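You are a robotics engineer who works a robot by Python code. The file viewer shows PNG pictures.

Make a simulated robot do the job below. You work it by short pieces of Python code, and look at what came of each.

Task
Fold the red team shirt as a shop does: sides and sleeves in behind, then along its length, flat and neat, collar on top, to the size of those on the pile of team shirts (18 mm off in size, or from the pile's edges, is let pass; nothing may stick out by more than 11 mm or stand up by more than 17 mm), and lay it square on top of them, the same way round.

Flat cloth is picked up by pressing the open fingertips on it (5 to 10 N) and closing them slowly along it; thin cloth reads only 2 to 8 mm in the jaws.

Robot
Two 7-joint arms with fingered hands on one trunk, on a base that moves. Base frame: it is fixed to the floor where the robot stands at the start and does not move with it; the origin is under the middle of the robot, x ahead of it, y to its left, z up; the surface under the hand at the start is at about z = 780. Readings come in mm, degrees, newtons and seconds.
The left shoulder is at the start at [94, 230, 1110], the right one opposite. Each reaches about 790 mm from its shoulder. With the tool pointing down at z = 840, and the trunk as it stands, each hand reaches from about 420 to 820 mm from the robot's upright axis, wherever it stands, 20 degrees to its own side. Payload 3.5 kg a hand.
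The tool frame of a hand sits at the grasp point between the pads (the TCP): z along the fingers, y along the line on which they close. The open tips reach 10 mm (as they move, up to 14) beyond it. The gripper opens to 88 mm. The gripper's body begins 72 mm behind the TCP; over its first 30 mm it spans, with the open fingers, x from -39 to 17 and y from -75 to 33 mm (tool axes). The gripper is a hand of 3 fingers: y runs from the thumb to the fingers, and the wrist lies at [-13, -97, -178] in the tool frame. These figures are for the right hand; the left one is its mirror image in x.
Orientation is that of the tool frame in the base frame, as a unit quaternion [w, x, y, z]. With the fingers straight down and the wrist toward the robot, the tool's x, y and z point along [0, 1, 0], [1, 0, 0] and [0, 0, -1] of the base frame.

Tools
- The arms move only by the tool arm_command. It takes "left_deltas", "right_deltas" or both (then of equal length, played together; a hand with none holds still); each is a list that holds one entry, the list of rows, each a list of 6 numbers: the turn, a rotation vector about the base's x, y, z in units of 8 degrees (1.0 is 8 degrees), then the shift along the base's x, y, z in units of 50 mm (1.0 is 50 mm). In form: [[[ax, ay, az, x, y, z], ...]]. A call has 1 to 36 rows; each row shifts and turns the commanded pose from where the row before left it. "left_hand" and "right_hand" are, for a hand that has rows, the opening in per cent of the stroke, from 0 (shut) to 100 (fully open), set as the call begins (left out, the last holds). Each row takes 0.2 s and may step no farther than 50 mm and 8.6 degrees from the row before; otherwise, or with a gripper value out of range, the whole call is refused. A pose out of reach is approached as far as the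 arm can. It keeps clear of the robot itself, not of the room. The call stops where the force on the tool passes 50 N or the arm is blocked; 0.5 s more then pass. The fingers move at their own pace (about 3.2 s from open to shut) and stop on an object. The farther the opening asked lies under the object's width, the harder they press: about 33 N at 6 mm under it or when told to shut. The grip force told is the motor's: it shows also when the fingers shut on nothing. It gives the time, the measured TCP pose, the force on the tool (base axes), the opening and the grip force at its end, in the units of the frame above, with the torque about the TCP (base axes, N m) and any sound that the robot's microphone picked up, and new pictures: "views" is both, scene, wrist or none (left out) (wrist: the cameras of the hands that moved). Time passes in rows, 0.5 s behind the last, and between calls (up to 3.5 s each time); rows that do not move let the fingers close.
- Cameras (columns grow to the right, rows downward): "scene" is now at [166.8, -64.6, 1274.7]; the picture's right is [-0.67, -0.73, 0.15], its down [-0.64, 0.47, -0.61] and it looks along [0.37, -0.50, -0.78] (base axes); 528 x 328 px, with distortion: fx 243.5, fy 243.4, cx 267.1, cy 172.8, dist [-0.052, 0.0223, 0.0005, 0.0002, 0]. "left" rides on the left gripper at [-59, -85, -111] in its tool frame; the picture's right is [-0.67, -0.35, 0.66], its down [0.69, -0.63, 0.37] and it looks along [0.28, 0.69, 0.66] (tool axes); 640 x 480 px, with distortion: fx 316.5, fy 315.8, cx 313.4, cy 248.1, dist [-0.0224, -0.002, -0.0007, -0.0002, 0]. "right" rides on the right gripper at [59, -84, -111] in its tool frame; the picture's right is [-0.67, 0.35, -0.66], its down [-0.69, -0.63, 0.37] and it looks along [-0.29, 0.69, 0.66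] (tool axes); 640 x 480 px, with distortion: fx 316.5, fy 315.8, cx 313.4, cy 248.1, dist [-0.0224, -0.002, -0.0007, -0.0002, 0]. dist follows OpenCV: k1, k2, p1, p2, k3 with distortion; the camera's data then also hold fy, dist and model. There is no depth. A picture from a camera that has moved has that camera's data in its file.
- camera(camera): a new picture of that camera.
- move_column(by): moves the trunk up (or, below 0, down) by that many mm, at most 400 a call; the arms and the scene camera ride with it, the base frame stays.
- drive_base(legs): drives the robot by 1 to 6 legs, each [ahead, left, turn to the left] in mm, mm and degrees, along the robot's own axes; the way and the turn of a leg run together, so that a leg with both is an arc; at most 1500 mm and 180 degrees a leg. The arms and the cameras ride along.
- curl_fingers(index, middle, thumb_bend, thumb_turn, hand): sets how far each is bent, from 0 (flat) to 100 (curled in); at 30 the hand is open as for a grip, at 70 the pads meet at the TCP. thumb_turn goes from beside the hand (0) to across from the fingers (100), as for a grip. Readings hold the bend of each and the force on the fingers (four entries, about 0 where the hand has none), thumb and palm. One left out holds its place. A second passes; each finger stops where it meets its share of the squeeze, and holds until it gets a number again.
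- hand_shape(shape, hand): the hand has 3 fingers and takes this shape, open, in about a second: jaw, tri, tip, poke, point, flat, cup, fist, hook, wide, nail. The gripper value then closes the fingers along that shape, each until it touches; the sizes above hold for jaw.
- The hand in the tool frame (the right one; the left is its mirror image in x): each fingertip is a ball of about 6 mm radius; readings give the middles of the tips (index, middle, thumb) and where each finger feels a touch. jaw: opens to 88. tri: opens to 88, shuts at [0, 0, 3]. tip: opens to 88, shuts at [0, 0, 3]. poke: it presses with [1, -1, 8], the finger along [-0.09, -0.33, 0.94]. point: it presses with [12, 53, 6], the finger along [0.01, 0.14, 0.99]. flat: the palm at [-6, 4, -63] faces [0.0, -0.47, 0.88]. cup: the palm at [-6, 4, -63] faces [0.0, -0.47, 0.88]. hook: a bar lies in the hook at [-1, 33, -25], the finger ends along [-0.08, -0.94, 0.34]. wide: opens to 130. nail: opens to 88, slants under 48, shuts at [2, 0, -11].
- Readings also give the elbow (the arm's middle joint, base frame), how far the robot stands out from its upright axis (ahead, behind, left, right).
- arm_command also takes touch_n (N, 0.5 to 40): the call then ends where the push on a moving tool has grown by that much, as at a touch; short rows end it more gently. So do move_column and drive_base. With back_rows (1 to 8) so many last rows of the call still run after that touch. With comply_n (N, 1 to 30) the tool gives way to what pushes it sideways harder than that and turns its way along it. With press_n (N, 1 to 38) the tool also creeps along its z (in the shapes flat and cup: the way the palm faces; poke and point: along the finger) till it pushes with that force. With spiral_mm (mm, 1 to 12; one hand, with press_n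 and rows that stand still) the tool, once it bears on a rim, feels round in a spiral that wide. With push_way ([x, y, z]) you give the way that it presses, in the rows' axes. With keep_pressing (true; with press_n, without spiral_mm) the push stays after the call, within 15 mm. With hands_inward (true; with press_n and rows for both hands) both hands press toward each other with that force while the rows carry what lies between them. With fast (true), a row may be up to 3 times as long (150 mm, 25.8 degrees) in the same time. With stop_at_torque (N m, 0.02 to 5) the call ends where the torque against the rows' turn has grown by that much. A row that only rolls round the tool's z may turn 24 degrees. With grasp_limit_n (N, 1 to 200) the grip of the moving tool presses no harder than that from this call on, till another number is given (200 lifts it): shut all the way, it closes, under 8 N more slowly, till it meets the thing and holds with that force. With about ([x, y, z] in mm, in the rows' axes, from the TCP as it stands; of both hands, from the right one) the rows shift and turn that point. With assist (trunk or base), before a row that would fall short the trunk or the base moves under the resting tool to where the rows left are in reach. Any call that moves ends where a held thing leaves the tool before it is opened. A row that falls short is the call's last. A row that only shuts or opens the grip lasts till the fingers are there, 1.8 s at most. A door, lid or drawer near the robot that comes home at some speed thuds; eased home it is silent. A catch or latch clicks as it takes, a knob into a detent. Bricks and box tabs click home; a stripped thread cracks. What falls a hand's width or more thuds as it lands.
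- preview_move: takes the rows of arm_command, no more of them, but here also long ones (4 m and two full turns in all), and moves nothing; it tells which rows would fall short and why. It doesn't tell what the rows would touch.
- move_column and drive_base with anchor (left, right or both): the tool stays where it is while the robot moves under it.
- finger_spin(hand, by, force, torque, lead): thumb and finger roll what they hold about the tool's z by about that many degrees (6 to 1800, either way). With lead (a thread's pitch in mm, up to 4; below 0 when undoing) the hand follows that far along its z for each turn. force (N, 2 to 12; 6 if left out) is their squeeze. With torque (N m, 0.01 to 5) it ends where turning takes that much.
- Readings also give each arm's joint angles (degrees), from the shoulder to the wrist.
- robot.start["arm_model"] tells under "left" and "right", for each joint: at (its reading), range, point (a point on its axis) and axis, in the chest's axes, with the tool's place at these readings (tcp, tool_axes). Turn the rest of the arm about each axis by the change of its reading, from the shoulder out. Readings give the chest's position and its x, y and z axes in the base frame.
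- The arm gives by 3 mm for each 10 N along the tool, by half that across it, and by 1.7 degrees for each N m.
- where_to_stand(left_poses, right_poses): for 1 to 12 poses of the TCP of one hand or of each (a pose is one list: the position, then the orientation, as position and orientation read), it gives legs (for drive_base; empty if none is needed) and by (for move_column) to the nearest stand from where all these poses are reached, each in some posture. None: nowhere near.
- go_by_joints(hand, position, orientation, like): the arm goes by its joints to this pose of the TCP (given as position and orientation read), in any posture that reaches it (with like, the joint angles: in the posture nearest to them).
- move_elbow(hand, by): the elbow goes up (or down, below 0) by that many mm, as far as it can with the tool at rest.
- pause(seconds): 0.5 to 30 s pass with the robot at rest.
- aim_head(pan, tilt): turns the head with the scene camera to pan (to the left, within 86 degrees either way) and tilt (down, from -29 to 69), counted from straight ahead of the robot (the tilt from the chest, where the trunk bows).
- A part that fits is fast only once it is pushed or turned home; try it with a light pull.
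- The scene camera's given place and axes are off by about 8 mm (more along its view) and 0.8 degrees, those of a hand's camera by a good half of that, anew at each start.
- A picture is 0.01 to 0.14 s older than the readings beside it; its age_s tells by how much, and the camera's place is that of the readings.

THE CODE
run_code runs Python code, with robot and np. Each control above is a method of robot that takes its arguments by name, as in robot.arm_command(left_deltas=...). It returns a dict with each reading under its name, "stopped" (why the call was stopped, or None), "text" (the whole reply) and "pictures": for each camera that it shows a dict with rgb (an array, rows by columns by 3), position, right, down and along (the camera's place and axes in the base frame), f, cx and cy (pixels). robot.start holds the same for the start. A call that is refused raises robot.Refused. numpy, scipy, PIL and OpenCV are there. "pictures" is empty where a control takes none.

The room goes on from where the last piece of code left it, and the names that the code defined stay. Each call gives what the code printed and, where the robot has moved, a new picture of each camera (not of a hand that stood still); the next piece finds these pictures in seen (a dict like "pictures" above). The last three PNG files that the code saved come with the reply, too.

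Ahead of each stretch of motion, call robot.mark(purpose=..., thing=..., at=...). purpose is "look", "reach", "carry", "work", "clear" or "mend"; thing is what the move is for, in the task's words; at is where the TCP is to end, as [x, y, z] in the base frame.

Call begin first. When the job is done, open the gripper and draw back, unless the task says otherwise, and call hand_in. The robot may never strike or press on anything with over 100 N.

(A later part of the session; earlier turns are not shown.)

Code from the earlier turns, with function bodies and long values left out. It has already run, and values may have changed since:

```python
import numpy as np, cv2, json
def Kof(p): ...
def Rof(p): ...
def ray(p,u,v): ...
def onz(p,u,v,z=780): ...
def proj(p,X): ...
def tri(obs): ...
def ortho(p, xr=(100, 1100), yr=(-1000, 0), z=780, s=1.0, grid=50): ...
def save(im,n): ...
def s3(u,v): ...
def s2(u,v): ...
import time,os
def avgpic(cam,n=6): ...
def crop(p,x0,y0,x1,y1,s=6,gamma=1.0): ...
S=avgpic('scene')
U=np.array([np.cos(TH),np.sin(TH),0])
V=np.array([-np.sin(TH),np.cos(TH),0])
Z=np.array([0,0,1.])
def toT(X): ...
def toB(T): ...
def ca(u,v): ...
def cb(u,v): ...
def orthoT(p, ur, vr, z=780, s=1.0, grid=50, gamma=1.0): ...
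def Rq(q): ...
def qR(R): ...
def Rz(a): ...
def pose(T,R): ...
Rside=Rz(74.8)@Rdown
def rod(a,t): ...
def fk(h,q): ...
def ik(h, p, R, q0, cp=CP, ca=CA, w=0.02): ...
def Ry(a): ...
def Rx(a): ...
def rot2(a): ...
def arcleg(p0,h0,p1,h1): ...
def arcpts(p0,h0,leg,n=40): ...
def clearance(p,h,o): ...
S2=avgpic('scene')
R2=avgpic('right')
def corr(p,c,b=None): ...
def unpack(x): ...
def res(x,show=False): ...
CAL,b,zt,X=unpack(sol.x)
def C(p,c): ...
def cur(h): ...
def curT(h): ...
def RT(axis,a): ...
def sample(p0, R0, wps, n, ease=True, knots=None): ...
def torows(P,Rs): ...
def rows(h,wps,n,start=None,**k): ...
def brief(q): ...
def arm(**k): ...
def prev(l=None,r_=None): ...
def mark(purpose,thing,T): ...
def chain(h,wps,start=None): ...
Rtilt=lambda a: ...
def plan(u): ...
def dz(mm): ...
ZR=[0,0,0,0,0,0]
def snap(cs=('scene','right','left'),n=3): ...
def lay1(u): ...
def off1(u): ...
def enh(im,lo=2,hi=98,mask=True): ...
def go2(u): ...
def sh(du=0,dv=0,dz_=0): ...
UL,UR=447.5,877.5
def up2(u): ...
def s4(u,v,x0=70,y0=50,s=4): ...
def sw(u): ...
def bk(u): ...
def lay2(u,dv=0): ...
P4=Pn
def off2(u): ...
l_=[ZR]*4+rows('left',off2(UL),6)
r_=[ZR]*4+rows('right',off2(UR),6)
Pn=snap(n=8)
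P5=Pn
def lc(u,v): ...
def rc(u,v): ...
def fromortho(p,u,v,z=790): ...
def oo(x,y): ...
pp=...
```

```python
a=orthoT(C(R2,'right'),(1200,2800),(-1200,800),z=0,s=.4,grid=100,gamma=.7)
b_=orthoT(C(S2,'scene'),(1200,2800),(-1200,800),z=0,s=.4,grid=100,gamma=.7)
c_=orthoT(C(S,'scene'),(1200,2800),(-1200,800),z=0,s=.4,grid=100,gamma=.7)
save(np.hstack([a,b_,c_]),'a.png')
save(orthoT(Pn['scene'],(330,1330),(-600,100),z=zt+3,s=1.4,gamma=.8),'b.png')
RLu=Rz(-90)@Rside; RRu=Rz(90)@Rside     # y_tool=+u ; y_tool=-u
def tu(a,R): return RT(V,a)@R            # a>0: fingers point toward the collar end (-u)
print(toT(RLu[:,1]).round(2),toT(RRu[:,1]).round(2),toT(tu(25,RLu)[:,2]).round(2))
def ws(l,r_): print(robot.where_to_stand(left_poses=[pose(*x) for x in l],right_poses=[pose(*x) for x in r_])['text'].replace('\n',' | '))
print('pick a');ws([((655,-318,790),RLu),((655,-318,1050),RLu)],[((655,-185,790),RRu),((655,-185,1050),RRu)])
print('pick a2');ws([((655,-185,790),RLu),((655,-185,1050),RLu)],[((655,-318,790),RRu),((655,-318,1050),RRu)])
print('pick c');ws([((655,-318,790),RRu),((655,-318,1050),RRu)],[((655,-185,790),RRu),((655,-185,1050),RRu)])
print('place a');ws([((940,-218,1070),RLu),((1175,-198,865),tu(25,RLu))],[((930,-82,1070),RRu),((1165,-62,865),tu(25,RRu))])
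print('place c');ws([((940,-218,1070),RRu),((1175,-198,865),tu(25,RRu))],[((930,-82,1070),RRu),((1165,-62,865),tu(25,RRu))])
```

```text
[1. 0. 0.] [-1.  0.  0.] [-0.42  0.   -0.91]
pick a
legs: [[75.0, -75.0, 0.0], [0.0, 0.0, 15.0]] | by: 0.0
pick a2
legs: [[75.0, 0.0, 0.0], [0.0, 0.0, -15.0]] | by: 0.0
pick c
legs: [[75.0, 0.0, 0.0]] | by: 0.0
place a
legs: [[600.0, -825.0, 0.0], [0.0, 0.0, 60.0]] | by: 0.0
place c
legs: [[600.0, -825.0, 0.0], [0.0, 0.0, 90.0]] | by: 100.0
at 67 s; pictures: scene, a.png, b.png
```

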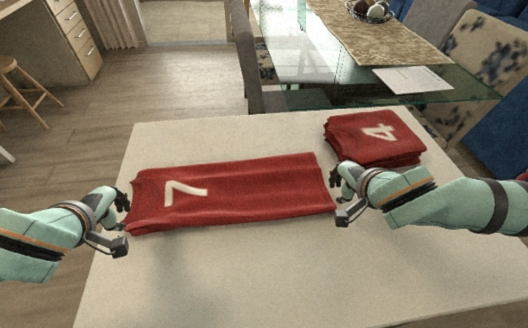

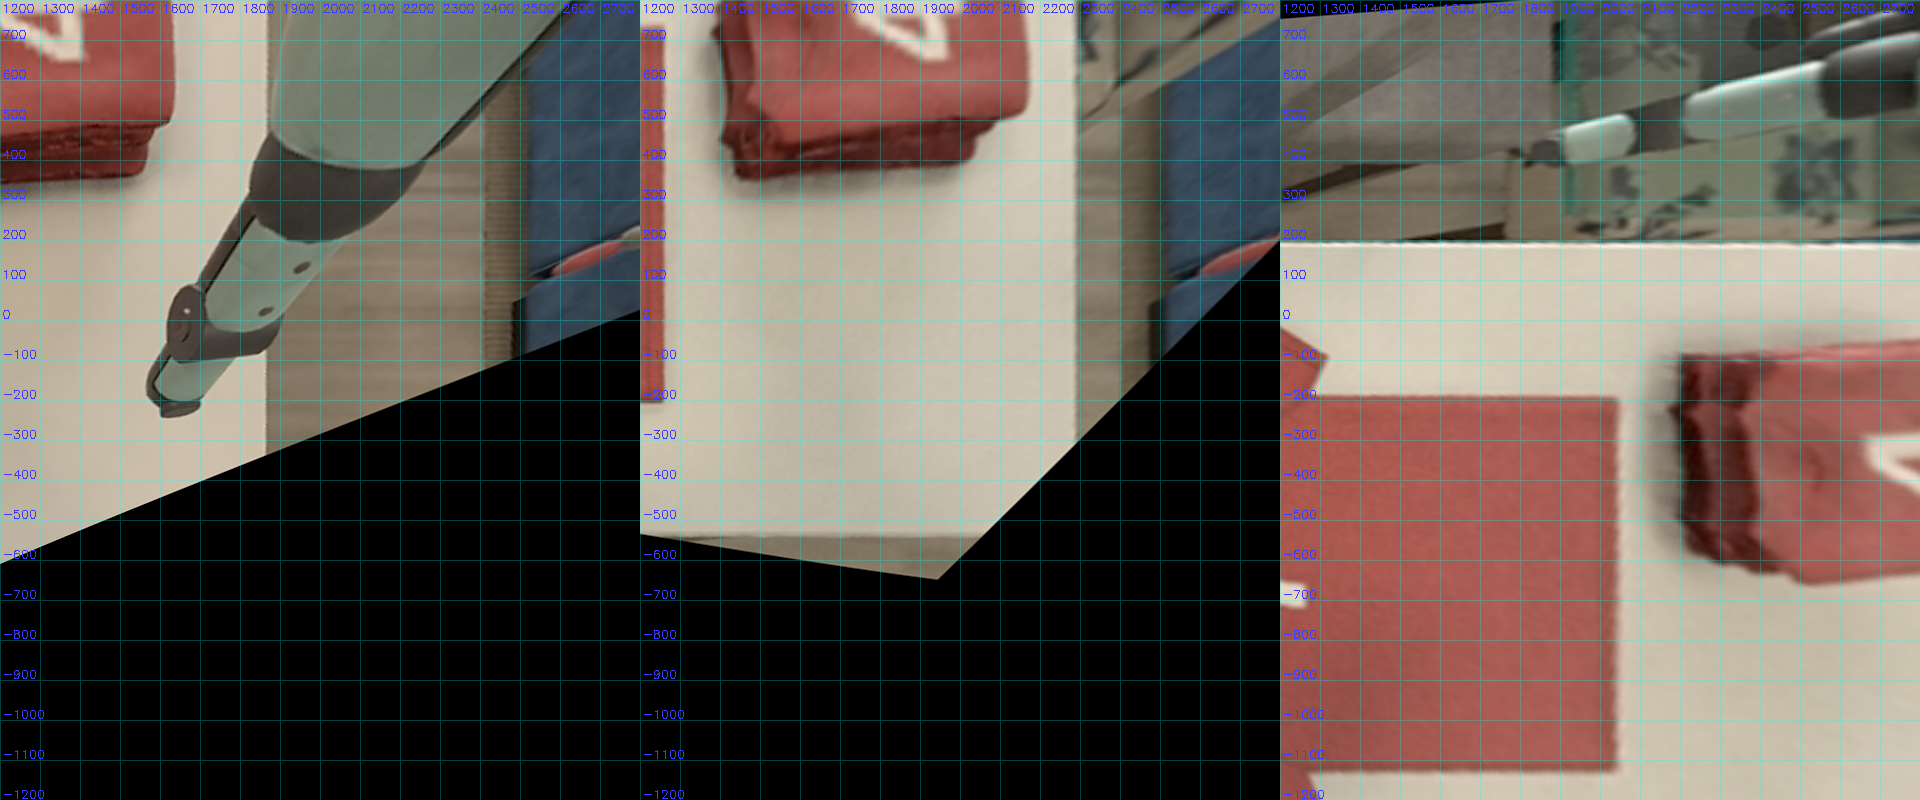

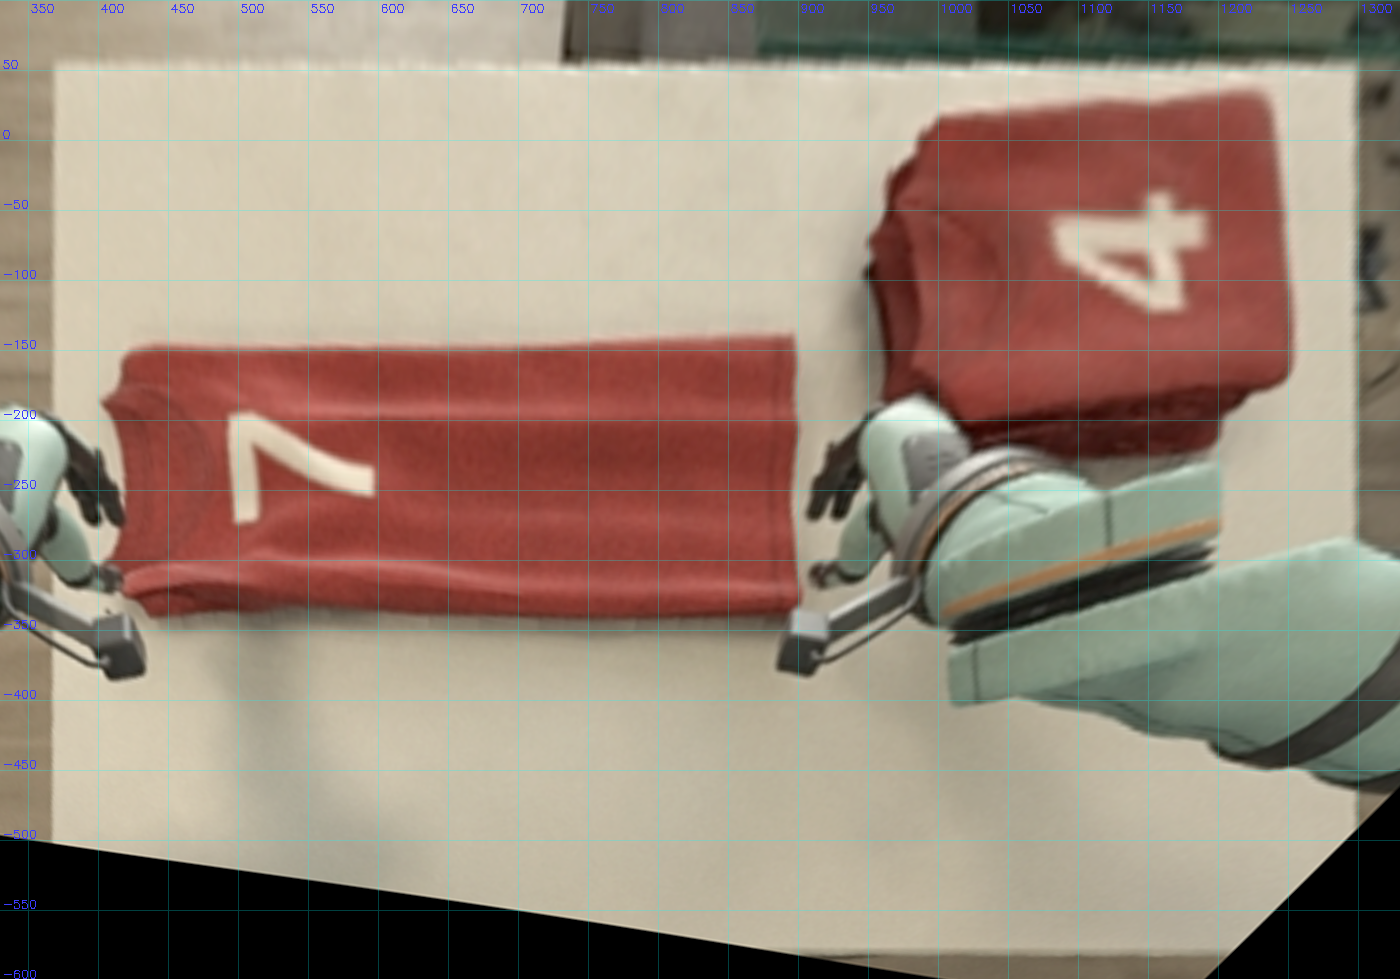

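```python
mark("work","red team shirt",(470,-280,793))
def pat(u,v,z): return [((u,v-8,835),Rside),((u,v,815),Rside),((u,v,z),Rside)]
q=arm(left_deltas=rows('left',pat(470,-280,794),11),right_deltas=rows('right',pat(830,-284,793),11),left_hand=100,right_hand=100)
Pn=snap(n=5)
save(np.hstack([crop(Pn['left'],200,0,640,480,1.8,.5),crop(Pn['right'],0,0,440,480,1.8,.5)]),'a.png')
```

```text
t 69.7 stopped None {"left joints allow a turn about the tool's z of": [40.0, -50.0], "right joints allow a turn about the tool's z of": [50.0, -300.0]}
left T [ 469.4 -280.4  794.5] zT [-0.  0. -1.] yT [-0.  1.  0.] F_T [-0.4 -0.2  0.2] w 82.0 g 0.1 ff [0.0, 0.1, 0.0, 0.1, 0.1, 0.0] q [ 79.  67. -84. 118.  59. -76. 108.]
right T [ 830.  -284.4  792.3] zT [ 0. -0. -1.] yT [ 0.  1. -0.] F_T [ 0.9 -2.6  0.7] w 80.9 g 0.0 ff [0.0, 0.1, 0.0, 0.0, 0.0, 0.1] q [ 62.  58. -61. 116.  61. -89. 100.]
at 72 s; pictures: scene, right, left, a.png
```

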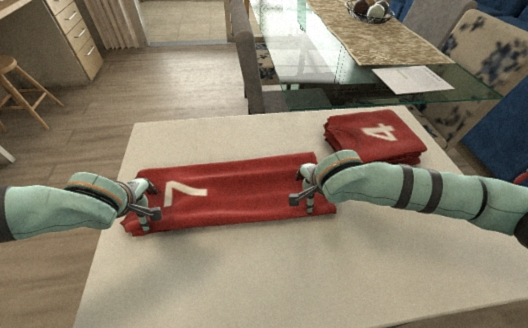

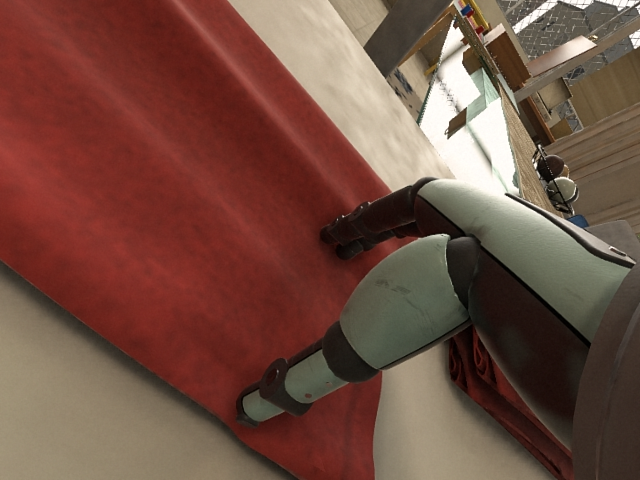

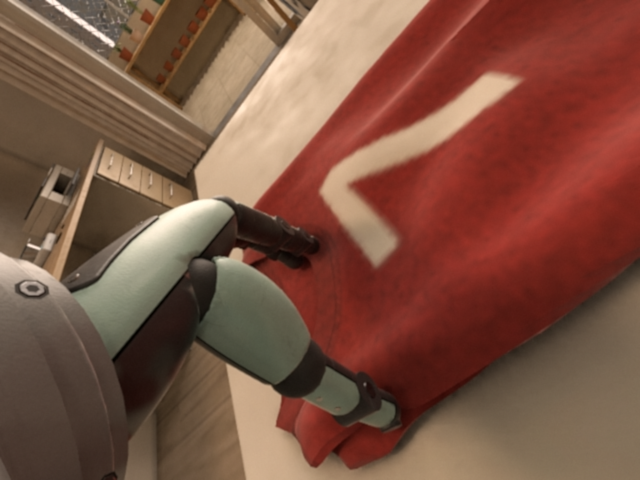

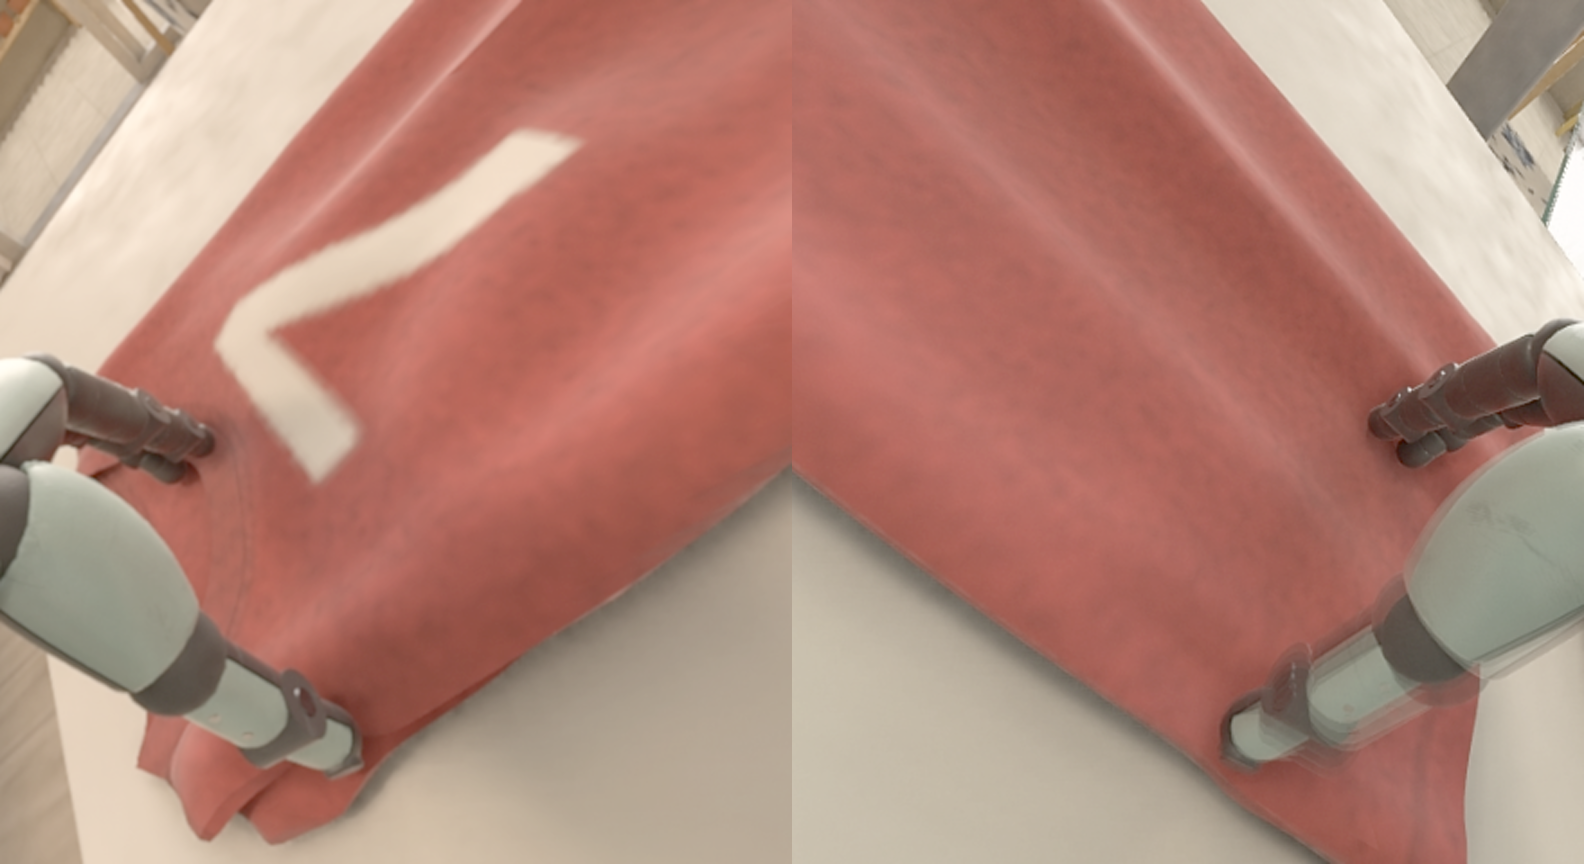

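```python
def hop(u0,u1,v0,v1): return [((u0,v0,815),Rside),(((u0+u1)/2,(v0+v1)/2,838),Rside)]
q=arm(left_deltas=rows('left',hop(470,560,-280,-272),6),right_deltas=rows('right',hop(830,740,-284,-274),6))
Pn=snap(n=6);P6=Pn
save(np.vstack([orthoT(P['scene'],(380,950),(-380,-110),z=790,s=2.4,grid=20,gamma=.6) for P in (P5,Pn)]),'b.png')
save(np.hstack([crop(Pn['left'],200,0,640,480,1.8,.5),crop(Pn['right'],0,0,440,480,1.8,.5)]),'a.png')
```

```text
t 76.1 stopped None {"left joints allow a turn about the tool's z of": [160.0, -50.0], "right joints allow a turn about the tool's z of": [40.0, -170.0]}
left T [ 515.5 -275.7  837.3] zT [ 0.01  0.   -1.  ] yT [-0.  1.  0.] F_T [-0.8 -0.2  1.2] w 80.9 g 0.1 ff [0.0, 0.0, 0.0, 0.1, 0.1, 0.0] q [ 86.  62. -82. 118.  69. -84. 112.]
right T [ 785.3 -278.6  837.9] zT [ 0.  0. -1.] yT [-0.  1.  0.] F_T [ 0.4 -3.   0.9] w 85.1 g 0.0 ff [0.0, 0.0, 0.0, 0.0, 0.0, 0.0] q [ 70.  52. -61. 116.  70. -99. 106.]
at 79 s; pictures: scene, right, left, b.png, a.png
```

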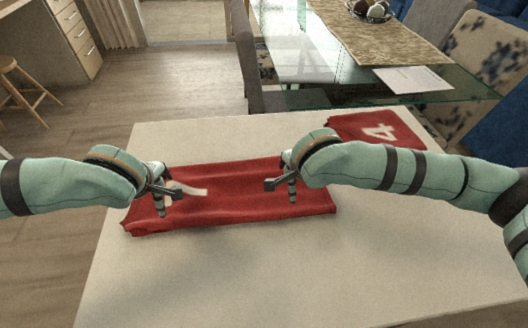

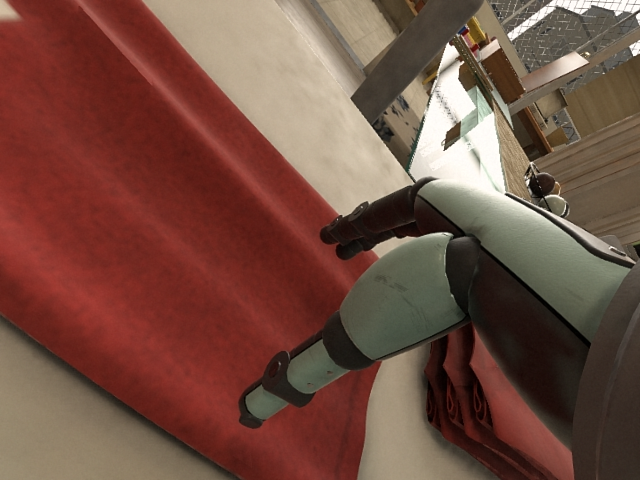

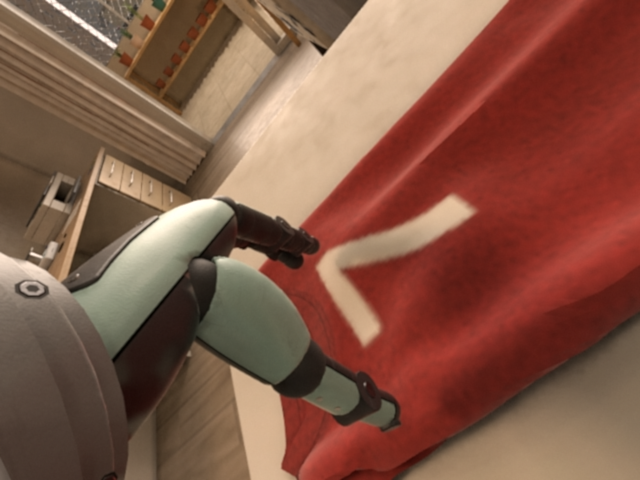

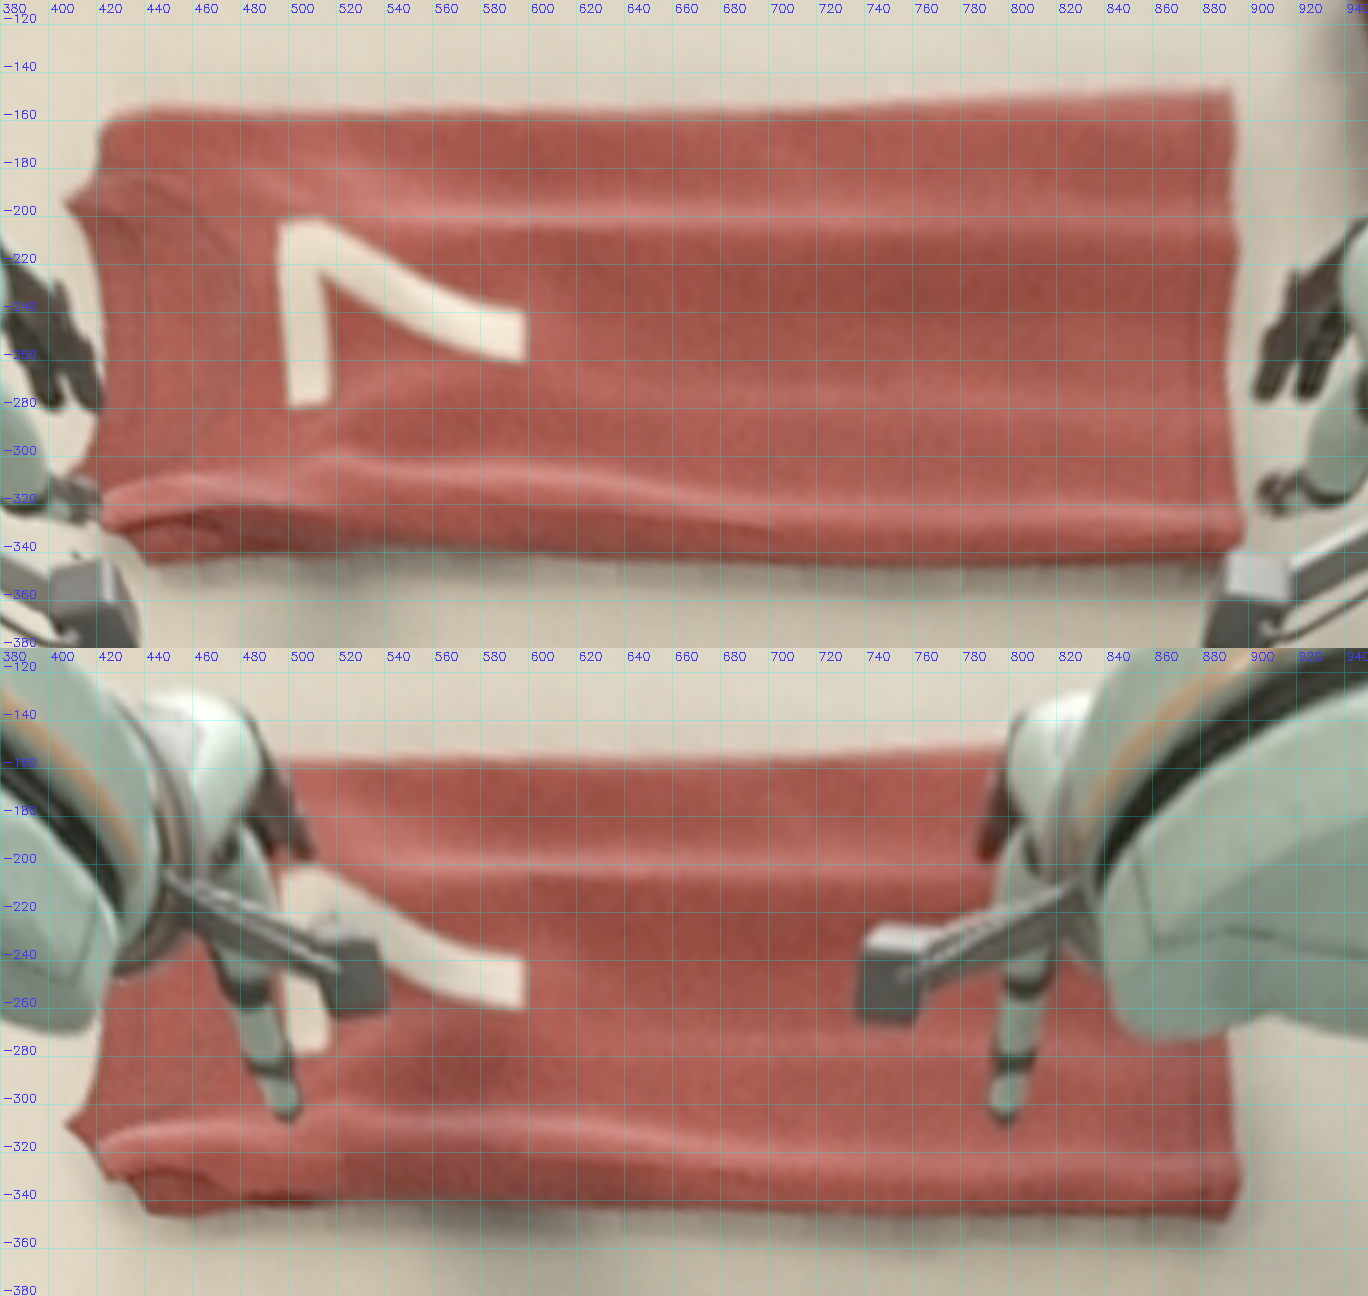

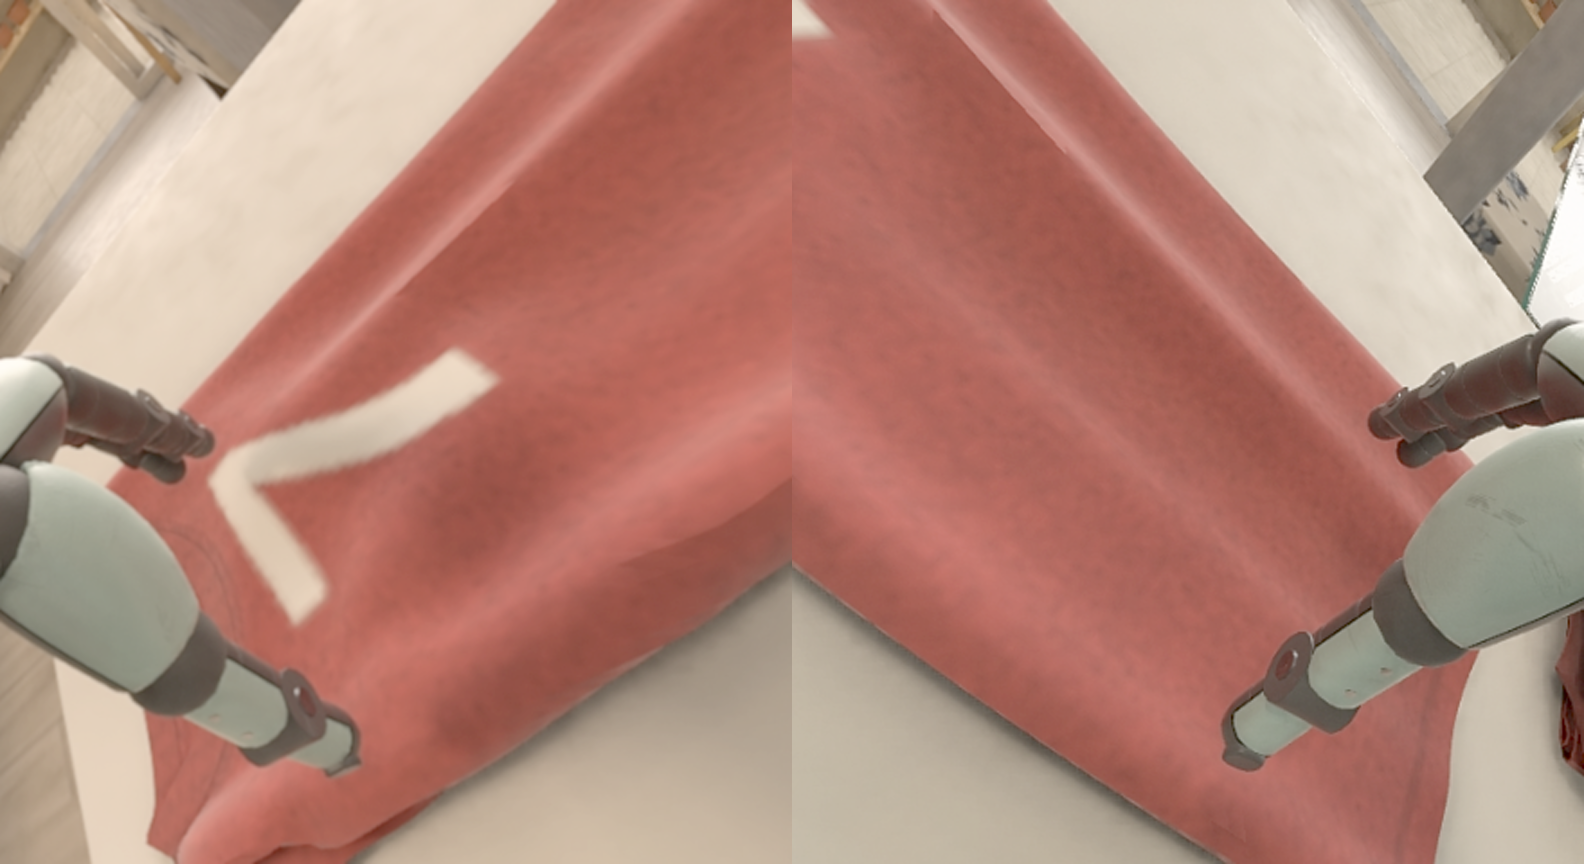

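```python
def gridT(ur,vr,s):
    W=int((ur[1]-ur[0])*s);H=int((vr[1]-vr[0])*s)
    VV,UU=np.meshgrid(vr[1]-np.arange(H)/s,ur[0]+np.arange(W)/s,indexing='ij');return UU,VV
def sweep(pics,ur,vr,zs,s=1.0,win=5,sig=(1.0,4.0)):
    UU,VV=gridT(ur,vr,s);X0=UU.reshape(-1,1)*U+VV.reshape(-1,1)*V
    G=[]
    for p in pics:
        a=p['rgb'].astype(np.float32);g=np.log(a.sum(2)+20)
        m=((a[...,0]>1.45*a[...,1])|(p.get('white',False)&(a[...,0]>120))).astype(np.float32)
        m=cv2.erode(m,np.ones((3,3)))
        G.append((g,m))
    cost=[]
    gb=lambda a,k: cv2.GaussianBlur(a,(0,0),k*s)
    for z in zs:
        F=[]
        for p,(g,m) in zip(pics,G):
            uv=proj(p,X0+z*Z).reshape(*UU.shape,2).astype(np.float32)
            a=cv2.remap(g,uv[...,0],uv[...,1],cv2.INTER_LINEAR);k=cv2.remap(m,uv[...,0],uv[...,1],cv2.INTER_NEAREST)
            f=(gb(a*k,sig[0])/(gb(k,sig[0])+1e-4)-gb(a*k,sig[1])/(gb(k,sig[1])+1e-4))*k
            f=f/np.sqrt(gb(f*f,win)/(gb(k,win)+1e-3)+1e-6)
            F.append((f,k))
        num=0;den=0
        for i in range(len(F)):
            for j in range(i):
                if np.linalg.norm(pics[i]['position']-pics[j]['position'])<15: continue
                num=num+gb(F[i][0]*F[j][0],win);den=den+gb(F[i][1]*F[j][1],win)
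        cost.append(num/(den+.15))
    cost=np.array(cost);best=cost.argmax(0);return np.array(zs)[best].astype(float),cost.max(0),UU,VV
def showH(Hm,sc,ur,vr,lo,hi,th=.45,k=3,grid=20):
    im=cv2.applyColorMap((np.clip((Hm-lo)/(hi-lo),0,1)*255).astype(np.uint8),cv2.COLORMAP_TURBO)[...,::-1].copy();im[sc<th]=0
    s=Hm.shape[1]/(ur[1]-ur[0])*k;im=cv2.resize(im,None,fx=k,fy=k,interpolation=cv2.INTER_NEAREST)
    for u in range(int(np.ceil(ur[0]/grid))*grid,ur[1],grid):
        cv2.putText(im,str(u),(int((u-ur[0])*s)-10,12),0,.4,(255,255,255),1)
        for v in range(int(np.ceil(vr[0]/grid))*grid,vr[1]-10,grid):
            c,r_=int((u-ur[0])*s),int((vr[1]-v)*s)
            if r_//k<Hm.shape[0] and sc[r_//k,c//k]>=th: cv2.putText(im,str(int(Hm[r_//k,c//k]-lo)),(c-7,r_+4),0,.4,(0,0,0),1)
            if u==int(np.ceil(ur[0]/grid))*grid: cv2.putText(im,str(v),(2,r_+4),0,.4,(255,255,255),1)
    return im
ur,vr=(400,920),(-370,-120)
t0=time.time()
Hm,sc,UU,VV=sweep([P6['left'],P6['right']],ur,vr,np.arange(778,820,1.0))
a=showH(Hm,sc,ur,vr,779,814)
Hm,sc,UU,VV=sweep([P6['left'],P6['right'],P5['left'],P5['right']],ur,vr,np.arange(778,820,1.0))
save(np.vstack([a,showH(Hm,sc,ur,vr,779,814,th=.35)]),'a.png');print(time.time()-t0)
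```

```text
2.092599868774414
at 79 s; pictures: a.png
```

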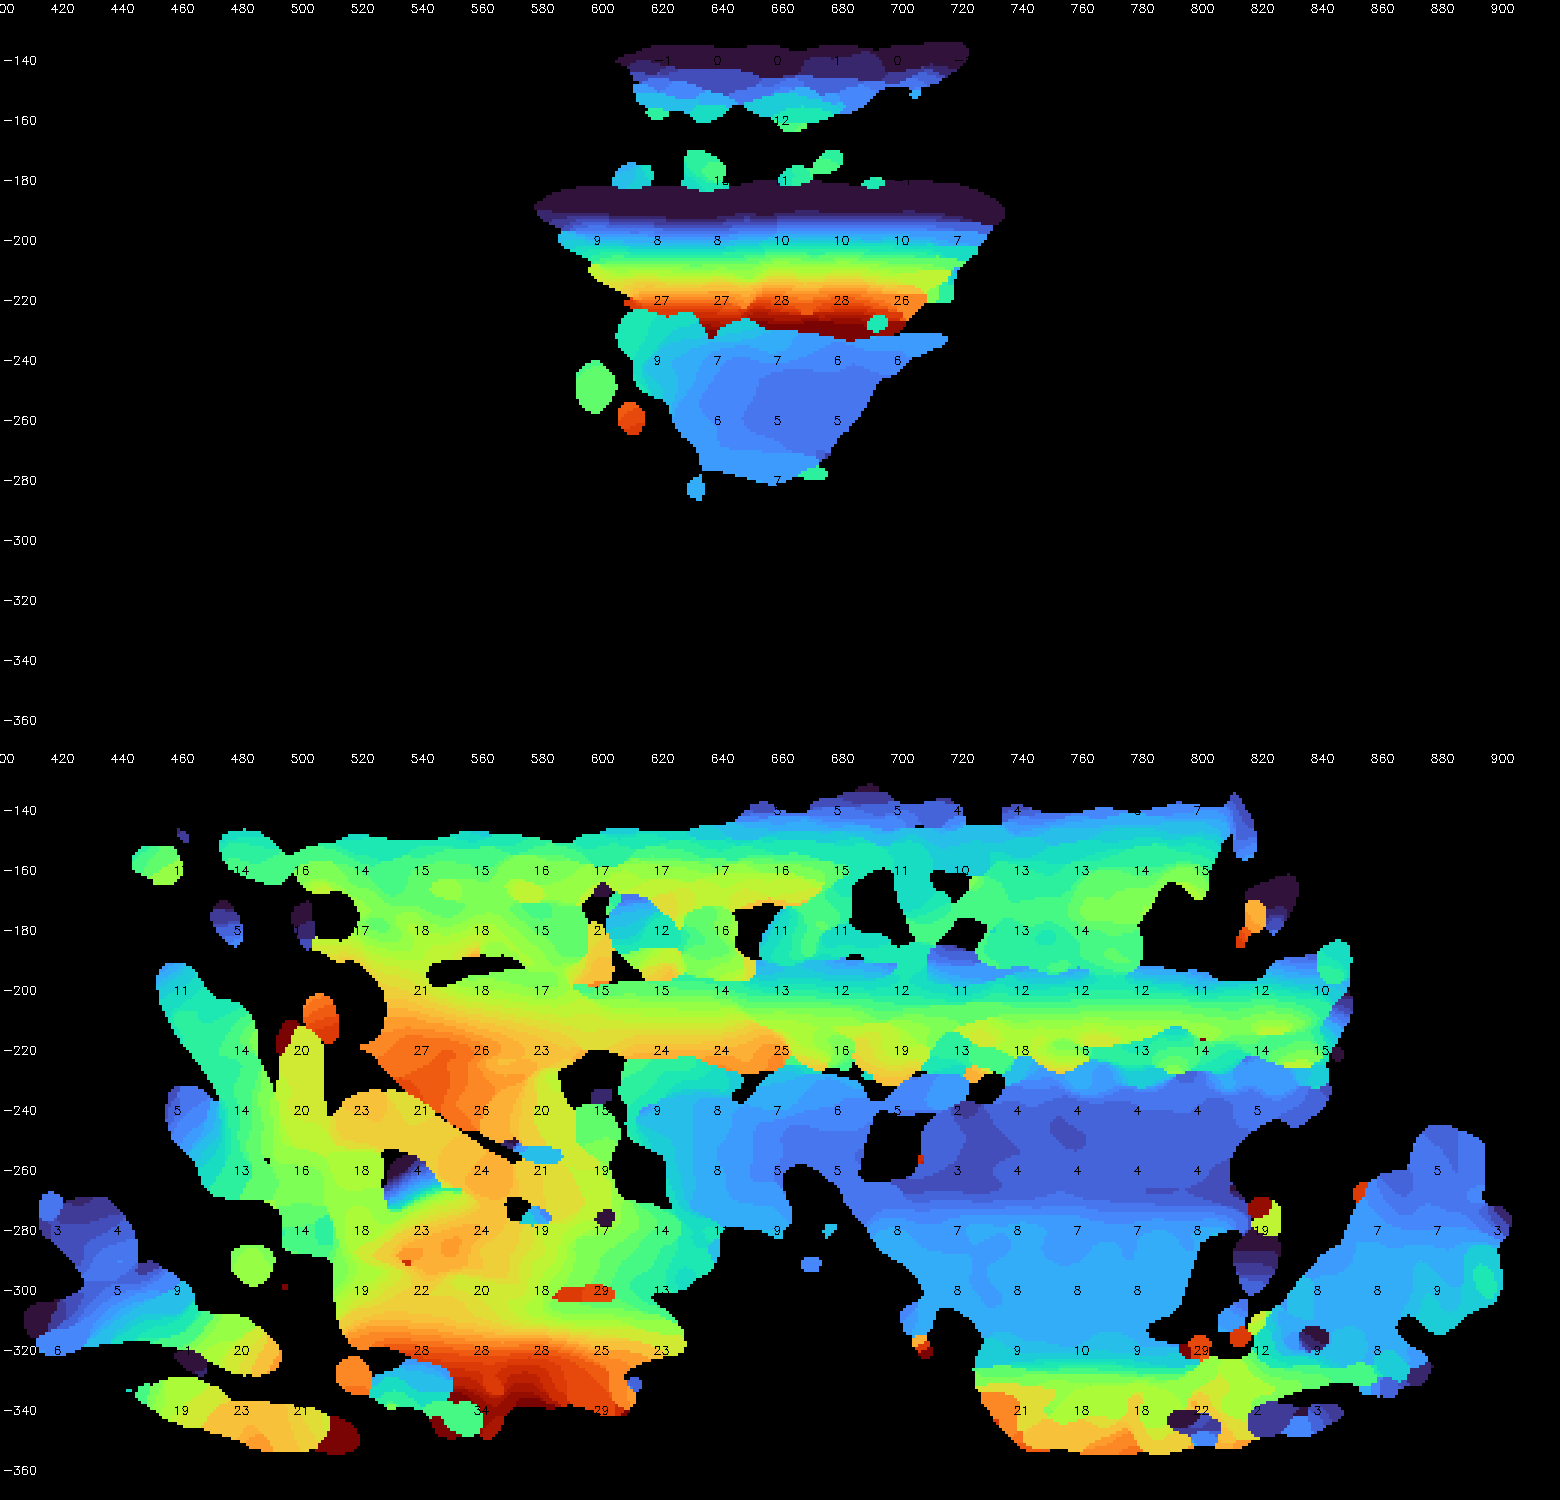

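```python
mark("work","red team shirt",(550,-277,792))
l_=rows('left',[((546,-277,822),Rside),((550,-277,795),Rside)],6)+[ZR]*5
r_=rows('right',[((748,-274,822),Rside),((744,-272,794),Rside)],6)+[ZR]*5
q=arm(left_deltas=l_[:6],right_deltas=r_[:6])
q=arm(left_deltas=[ZR]*6,right_deltas=[ZR]*6,press_n=5)
Pn=snap(n=3)
save(np.hstack([crop(Pn['left'],200,0,640,480,1.8,.5),crop(Pn['right'],0,0,440,480,1.8,.5)]),'c.png')
q=arm(left_deltas=rows('left',[((550,-277,815),Rside),((530,-290,850),Rside)],6),right_deltas=rows('right',[((744,-272,815),Rside),((720,-290,850),Rside)],6))
Pn=snap(n=6);P7=Pn
save(np.vstack([orthoT(P['scene'],(380,950),(-380,-110),z=790,s=2.4,grid=20,gamma=.6) for P in (P6,Pn)]),'b.png')
save(np.hstack([crop(Pn['left'],200,0,640,480,1.8,.5),crop(Pn['right'],0,0,440,480,1.8,.5)]),'a.png')
```

```text
t 81.0 stopped None {"left joints allow a turn about the tool's z of": [50.0, -40.0], "right joints allow a turn about the tool's z of": [40.0, -300.0]}
left T [ 549.9 -276.9  796.1] zT [-0.  0. -1.] yT [-0.  1.  0.] F_T [ 0.1 -0.2  2.4] w 81.2 g 0.1 ff [0.1, 0.0, 0.0, 0.0, 0.0, 0.0] q [ 84.  53. -85. 113.  64. -86. 117.]
right T [ 743.2 -272.   793.6] zT [-0.  0. -1.] yT [-0.  1.  0.] F_T [-1.  -1.1  1. ] w 85.1 g 0.1 ff [0.0, 0.0, 0.0, 0.0, 0.1, 0.0] q [ 69.  43. -64. 108.  62. -98. 107.]
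t 82.8 stopped None {'left_mean force': [0.04, -0.36, 3.62], 'right_mean force': [-0.94, -0.93, 2.88], "left joints allow a turn about the tool's z of": [50.0, -40.0], "right joints allow a turn about the tool's z of": [40.0, -300.0]}
left T [ 549.5 -276.5  794.3] zT [-0.01  0.01 -1.  ] yT [0.   1.   0.01] F_T [-0.  -0.2  4.9] w 82.9 g 0.2 ff [0.0, 0.0, 0.0, 0.0, 0.0, 0.0] q [ 84.  53. -85. 113.  63. -86. 117.]
right T [ 743.3 -272.2  791.3] zT [ 0.    0.01 -1.  ] yT [-0.    1.    0.01] F_T [-0.3 -1.4  3.9] w 85.1 g 0.0 ff [0.0, 0.0, 0.1, 0.0, 0.0, 0.1] q [ 69.  43. -65. 108.  62. -98. 107.]
t 84.4 stopped None {"left joints allow a turn about the tool's z of": [160.0, -40.0], "right joints allow a turn about the tool's z of": [40.0, -170.0]}
left T [ 530.  -290.3  849. ] zT [ 0.   -0.01 -1.  ] yT [ 0.    1.   -0.01] F_T [ 1.3  0.1 -0.2] w 87.9 g 0.0 ff [0.0, 0.0, 0.0, 0.0, 0.1, 0.0] q [ 88.  61. -82. 121.  72. -88. 116.]
right T [ 720.3 -289.7  848.8] zT [ 0.   -0.01 -1.  ] yT [ 0.01  1.   -0.01] F_T [-0.7 -1.3  0.3] w 81.8 g 0.1 ff [0.1, 0.0, 0.1, 0.0, 0.0, 0.0] q [  76.   42.  -62.  113.   74. -110.  116.]
at 88 s; pictures: scene, right, left, c.png, b.png, a.png
```

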